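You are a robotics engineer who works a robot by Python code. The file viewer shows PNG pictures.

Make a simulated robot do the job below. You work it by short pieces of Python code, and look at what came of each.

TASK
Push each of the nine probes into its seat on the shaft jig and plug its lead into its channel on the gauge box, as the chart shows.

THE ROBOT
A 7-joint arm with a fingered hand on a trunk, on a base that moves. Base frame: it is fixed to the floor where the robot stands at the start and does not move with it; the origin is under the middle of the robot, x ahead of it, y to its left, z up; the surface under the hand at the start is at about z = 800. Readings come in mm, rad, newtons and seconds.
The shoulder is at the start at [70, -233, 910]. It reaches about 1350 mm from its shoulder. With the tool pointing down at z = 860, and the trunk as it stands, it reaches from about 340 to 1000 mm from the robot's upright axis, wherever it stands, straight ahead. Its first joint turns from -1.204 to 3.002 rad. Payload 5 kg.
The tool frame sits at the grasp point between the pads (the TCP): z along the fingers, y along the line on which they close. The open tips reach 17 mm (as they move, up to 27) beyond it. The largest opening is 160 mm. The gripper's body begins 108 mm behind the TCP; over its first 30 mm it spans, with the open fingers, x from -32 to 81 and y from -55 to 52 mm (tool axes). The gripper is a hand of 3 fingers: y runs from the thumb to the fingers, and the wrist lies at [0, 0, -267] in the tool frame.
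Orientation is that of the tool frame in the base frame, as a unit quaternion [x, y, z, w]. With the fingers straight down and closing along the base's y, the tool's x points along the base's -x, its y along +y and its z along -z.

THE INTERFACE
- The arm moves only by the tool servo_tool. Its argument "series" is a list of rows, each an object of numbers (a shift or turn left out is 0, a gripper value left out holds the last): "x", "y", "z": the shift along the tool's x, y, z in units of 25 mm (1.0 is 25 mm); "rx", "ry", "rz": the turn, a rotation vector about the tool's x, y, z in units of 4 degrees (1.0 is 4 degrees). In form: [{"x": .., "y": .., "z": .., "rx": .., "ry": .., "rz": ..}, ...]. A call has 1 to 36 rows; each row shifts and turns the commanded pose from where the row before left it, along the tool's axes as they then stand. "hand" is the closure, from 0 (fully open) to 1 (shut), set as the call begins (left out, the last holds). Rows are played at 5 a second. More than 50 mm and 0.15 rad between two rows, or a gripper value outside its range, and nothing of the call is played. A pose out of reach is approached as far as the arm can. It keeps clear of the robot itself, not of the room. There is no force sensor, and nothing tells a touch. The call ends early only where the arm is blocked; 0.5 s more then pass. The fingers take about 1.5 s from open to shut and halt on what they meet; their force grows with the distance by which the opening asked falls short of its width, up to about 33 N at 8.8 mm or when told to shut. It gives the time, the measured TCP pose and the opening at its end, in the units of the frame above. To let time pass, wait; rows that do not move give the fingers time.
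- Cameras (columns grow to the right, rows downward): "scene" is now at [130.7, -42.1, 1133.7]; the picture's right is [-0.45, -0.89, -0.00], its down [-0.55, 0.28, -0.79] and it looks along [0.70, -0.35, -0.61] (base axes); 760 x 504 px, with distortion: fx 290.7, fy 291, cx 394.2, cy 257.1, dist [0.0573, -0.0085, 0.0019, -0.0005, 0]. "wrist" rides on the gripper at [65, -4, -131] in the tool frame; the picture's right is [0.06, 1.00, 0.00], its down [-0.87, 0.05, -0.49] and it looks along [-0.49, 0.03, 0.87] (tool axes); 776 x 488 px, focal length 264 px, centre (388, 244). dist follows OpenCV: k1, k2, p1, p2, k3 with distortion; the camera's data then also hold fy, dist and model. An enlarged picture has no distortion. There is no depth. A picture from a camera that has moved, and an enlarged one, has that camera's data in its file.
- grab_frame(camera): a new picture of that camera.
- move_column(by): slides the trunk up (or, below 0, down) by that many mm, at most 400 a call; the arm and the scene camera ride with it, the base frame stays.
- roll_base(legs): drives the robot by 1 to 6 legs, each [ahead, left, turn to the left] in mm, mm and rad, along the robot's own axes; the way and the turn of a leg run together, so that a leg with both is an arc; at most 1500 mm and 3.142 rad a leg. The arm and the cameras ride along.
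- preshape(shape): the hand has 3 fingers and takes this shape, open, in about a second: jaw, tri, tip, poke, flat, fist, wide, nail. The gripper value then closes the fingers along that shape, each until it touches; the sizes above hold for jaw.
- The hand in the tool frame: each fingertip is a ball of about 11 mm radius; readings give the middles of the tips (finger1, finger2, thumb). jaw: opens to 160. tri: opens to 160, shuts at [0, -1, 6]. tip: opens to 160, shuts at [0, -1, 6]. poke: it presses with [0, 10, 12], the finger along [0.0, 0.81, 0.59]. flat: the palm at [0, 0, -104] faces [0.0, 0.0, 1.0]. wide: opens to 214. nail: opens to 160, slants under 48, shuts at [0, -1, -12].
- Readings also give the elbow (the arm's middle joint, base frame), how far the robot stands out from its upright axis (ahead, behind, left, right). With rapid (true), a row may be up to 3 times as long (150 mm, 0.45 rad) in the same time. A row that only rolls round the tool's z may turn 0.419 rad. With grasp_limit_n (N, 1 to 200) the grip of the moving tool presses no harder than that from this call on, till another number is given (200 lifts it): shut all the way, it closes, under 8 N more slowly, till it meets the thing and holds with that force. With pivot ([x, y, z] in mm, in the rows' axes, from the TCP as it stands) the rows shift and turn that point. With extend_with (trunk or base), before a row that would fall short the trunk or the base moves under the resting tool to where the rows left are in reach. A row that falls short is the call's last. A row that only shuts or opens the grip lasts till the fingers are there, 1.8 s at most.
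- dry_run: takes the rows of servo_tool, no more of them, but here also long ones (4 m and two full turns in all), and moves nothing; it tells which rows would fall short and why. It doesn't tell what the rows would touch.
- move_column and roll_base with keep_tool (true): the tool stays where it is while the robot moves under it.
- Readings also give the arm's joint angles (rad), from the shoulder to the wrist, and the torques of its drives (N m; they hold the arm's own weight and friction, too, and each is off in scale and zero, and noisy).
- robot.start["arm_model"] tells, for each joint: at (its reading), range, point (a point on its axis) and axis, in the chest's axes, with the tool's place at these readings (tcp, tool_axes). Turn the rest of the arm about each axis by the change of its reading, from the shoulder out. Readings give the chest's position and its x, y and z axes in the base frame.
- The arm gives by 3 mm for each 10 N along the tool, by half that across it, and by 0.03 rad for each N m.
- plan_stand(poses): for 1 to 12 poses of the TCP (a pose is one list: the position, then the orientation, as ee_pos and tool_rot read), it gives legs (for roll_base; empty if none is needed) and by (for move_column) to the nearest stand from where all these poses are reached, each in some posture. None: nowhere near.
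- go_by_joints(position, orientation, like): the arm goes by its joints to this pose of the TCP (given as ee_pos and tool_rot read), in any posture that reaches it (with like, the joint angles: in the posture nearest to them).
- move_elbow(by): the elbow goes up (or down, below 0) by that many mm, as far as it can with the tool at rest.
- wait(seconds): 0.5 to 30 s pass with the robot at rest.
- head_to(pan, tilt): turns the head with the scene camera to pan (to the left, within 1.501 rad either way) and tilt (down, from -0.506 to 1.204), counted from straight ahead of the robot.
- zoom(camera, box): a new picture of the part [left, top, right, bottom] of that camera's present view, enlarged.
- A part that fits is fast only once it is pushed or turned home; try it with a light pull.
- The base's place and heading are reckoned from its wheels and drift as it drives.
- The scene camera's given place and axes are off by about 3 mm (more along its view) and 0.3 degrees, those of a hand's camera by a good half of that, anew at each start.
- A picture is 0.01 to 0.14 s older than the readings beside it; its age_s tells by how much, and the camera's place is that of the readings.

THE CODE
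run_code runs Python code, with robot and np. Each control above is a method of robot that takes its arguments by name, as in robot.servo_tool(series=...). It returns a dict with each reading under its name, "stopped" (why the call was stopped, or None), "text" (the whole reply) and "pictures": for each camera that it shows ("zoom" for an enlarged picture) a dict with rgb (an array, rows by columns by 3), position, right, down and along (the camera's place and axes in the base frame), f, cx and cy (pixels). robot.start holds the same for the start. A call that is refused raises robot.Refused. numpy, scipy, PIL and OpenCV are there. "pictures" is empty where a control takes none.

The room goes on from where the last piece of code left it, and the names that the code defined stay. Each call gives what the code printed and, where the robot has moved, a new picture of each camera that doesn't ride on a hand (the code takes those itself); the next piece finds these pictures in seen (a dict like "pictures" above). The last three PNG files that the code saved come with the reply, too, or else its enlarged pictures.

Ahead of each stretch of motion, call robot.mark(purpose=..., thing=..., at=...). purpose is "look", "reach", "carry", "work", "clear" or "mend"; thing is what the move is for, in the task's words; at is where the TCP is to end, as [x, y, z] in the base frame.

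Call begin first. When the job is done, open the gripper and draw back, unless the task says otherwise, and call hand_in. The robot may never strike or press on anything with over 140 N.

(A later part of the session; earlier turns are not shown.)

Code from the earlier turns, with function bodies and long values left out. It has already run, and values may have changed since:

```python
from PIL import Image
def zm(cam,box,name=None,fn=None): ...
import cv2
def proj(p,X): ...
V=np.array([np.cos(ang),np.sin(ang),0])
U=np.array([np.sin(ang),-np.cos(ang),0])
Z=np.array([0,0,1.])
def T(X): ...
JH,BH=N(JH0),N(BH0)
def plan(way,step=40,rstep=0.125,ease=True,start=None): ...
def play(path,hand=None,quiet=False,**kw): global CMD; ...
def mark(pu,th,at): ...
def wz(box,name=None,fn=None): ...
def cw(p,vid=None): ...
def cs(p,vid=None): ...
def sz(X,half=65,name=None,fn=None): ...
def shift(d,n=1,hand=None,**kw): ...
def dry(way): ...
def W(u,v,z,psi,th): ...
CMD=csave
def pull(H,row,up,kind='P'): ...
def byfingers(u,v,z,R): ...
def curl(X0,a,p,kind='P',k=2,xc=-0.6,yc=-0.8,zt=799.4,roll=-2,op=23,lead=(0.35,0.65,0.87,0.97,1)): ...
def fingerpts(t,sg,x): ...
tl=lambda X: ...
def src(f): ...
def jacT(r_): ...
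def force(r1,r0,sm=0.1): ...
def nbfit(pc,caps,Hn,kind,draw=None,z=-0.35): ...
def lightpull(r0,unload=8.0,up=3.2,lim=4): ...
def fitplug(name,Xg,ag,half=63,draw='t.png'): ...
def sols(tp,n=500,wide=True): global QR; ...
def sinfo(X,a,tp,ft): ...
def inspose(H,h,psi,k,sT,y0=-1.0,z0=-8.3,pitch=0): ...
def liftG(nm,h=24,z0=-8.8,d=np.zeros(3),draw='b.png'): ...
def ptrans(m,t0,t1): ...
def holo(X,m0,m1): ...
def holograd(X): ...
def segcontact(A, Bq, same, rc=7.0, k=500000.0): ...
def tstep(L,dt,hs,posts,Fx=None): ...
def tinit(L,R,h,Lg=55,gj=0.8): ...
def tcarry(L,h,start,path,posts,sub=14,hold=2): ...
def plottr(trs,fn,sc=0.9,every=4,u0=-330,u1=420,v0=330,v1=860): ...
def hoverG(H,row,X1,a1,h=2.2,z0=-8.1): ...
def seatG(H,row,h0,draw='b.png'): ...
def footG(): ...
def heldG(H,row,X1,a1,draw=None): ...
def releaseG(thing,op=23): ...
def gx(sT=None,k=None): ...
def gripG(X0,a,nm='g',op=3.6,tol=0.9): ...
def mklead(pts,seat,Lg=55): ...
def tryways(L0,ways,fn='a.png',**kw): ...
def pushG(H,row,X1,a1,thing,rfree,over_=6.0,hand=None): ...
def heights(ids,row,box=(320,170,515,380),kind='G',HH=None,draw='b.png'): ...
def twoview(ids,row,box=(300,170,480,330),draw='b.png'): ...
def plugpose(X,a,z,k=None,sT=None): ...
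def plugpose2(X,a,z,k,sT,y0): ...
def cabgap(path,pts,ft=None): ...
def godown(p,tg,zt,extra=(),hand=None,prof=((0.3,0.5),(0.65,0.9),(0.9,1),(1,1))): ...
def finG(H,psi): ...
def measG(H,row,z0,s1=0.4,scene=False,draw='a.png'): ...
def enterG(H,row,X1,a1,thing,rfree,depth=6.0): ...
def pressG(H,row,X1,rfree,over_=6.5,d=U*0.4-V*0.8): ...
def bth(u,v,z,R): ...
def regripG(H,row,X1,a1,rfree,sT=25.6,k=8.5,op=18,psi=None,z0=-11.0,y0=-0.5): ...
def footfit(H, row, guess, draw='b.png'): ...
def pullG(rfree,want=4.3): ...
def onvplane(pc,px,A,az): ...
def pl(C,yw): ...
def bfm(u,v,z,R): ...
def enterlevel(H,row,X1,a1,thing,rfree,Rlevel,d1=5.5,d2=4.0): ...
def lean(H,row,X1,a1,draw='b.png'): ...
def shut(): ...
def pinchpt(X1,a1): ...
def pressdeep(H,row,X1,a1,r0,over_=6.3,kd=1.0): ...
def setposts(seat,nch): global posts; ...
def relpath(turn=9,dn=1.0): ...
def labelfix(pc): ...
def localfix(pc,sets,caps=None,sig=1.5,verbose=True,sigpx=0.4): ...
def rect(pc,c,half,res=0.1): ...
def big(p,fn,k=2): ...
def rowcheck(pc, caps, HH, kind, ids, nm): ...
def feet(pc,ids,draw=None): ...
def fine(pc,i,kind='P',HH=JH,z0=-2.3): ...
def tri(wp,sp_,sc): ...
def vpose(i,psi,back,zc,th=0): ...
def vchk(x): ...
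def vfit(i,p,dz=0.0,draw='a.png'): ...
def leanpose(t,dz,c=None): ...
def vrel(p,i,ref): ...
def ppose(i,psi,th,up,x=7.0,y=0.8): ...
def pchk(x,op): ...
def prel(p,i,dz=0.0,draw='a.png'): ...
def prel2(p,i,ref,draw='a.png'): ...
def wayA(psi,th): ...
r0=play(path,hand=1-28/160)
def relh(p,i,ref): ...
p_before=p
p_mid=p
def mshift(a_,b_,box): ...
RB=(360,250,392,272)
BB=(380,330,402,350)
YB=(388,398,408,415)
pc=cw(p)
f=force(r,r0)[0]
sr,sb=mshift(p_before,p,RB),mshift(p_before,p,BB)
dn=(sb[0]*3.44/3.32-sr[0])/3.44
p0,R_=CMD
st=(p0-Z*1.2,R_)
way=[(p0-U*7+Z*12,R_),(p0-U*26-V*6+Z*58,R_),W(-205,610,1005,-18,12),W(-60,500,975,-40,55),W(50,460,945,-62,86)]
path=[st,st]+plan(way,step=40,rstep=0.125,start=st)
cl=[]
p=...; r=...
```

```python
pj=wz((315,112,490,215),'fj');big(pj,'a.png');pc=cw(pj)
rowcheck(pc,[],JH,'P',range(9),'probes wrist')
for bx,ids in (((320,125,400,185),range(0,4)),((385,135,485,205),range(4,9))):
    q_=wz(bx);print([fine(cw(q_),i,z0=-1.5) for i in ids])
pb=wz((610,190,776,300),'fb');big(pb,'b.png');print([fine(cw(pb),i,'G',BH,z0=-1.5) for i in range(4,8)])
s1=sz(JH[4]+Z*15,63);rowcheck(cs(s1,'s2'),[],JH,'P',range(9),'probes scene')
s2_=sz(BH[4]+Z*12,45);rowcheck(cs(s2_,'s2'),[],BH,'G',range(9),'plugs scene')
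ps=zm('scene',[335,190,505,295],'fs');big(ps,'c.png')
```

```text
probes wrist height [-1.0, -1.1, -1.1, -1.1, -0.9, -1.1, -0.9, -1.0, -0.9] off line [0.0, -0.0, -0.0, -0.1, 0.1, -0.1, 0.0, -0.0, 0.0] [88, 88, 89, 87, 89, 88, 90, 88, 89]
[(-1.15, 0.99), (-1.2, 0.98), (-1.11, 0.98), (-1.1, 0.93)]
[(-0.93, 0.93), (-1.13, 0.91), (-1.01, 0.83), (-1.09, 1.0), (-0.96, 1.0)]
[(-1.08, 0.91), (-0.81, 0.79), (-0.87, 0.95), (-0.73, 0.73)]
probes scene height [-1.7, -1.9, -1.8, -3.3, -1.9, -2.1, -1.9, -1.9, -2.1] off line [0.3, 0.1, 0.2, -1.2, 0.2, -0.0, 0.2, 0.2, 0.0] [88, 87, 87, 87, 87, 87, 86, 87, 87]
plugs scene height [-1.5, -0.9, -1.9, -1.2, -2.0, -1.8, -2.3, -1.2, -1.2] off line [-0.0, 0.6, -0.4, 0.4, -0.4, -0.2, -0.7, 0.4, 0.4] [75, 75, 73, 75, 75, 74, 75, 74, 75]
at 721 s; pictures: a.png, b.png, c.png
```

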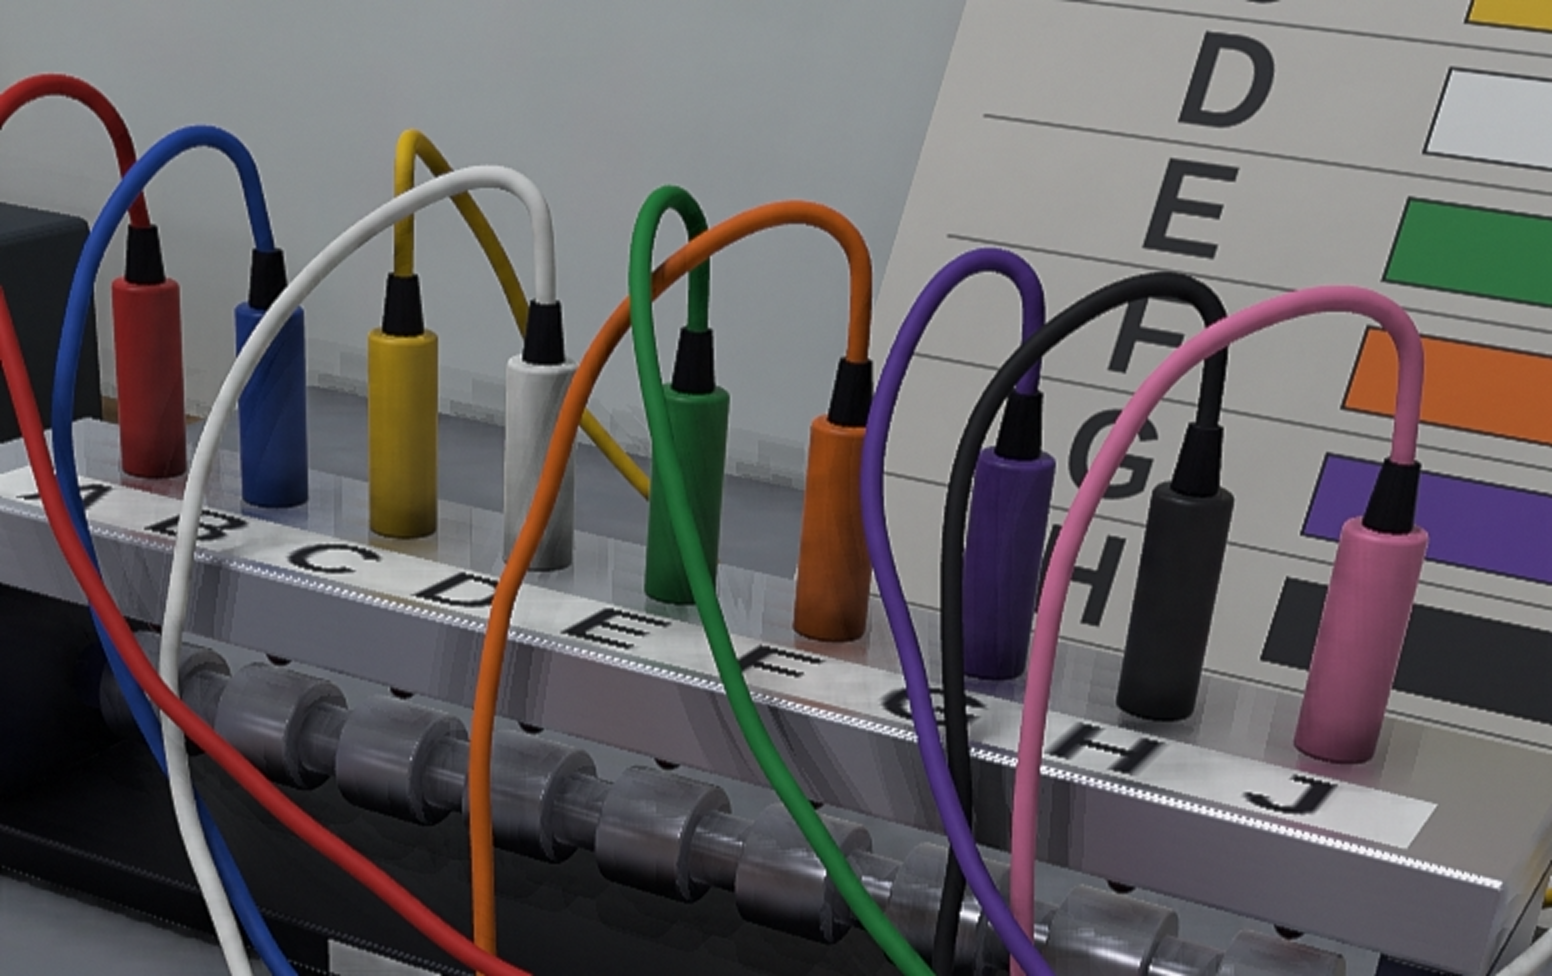

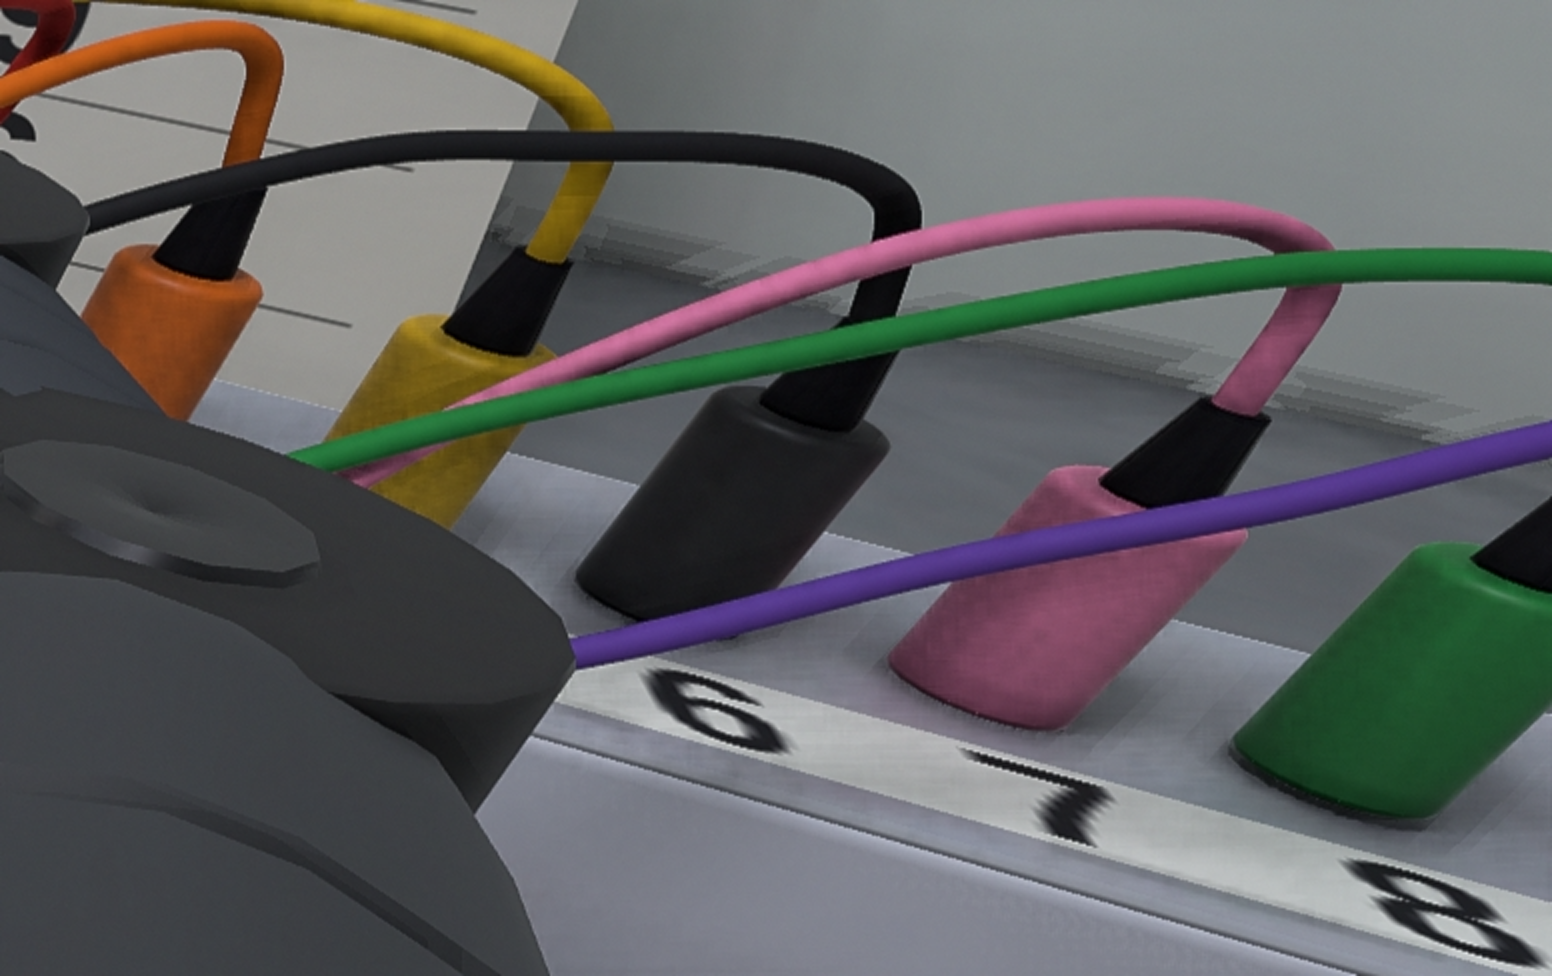

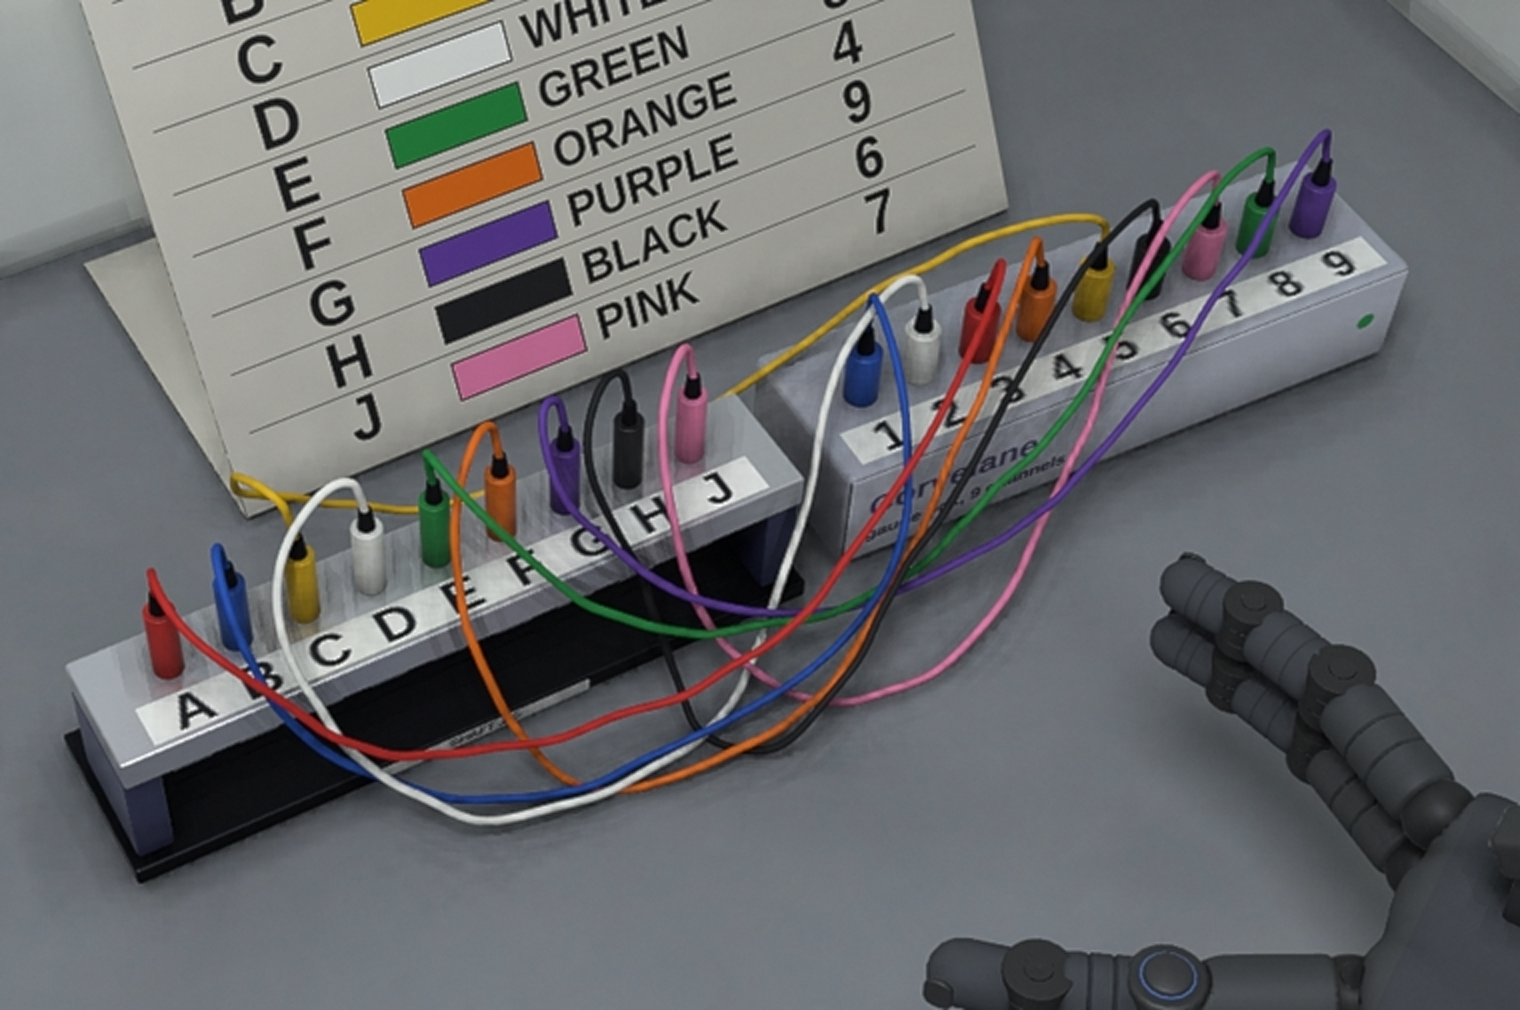

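Request:
hand_in()

```text
Handed in.
```

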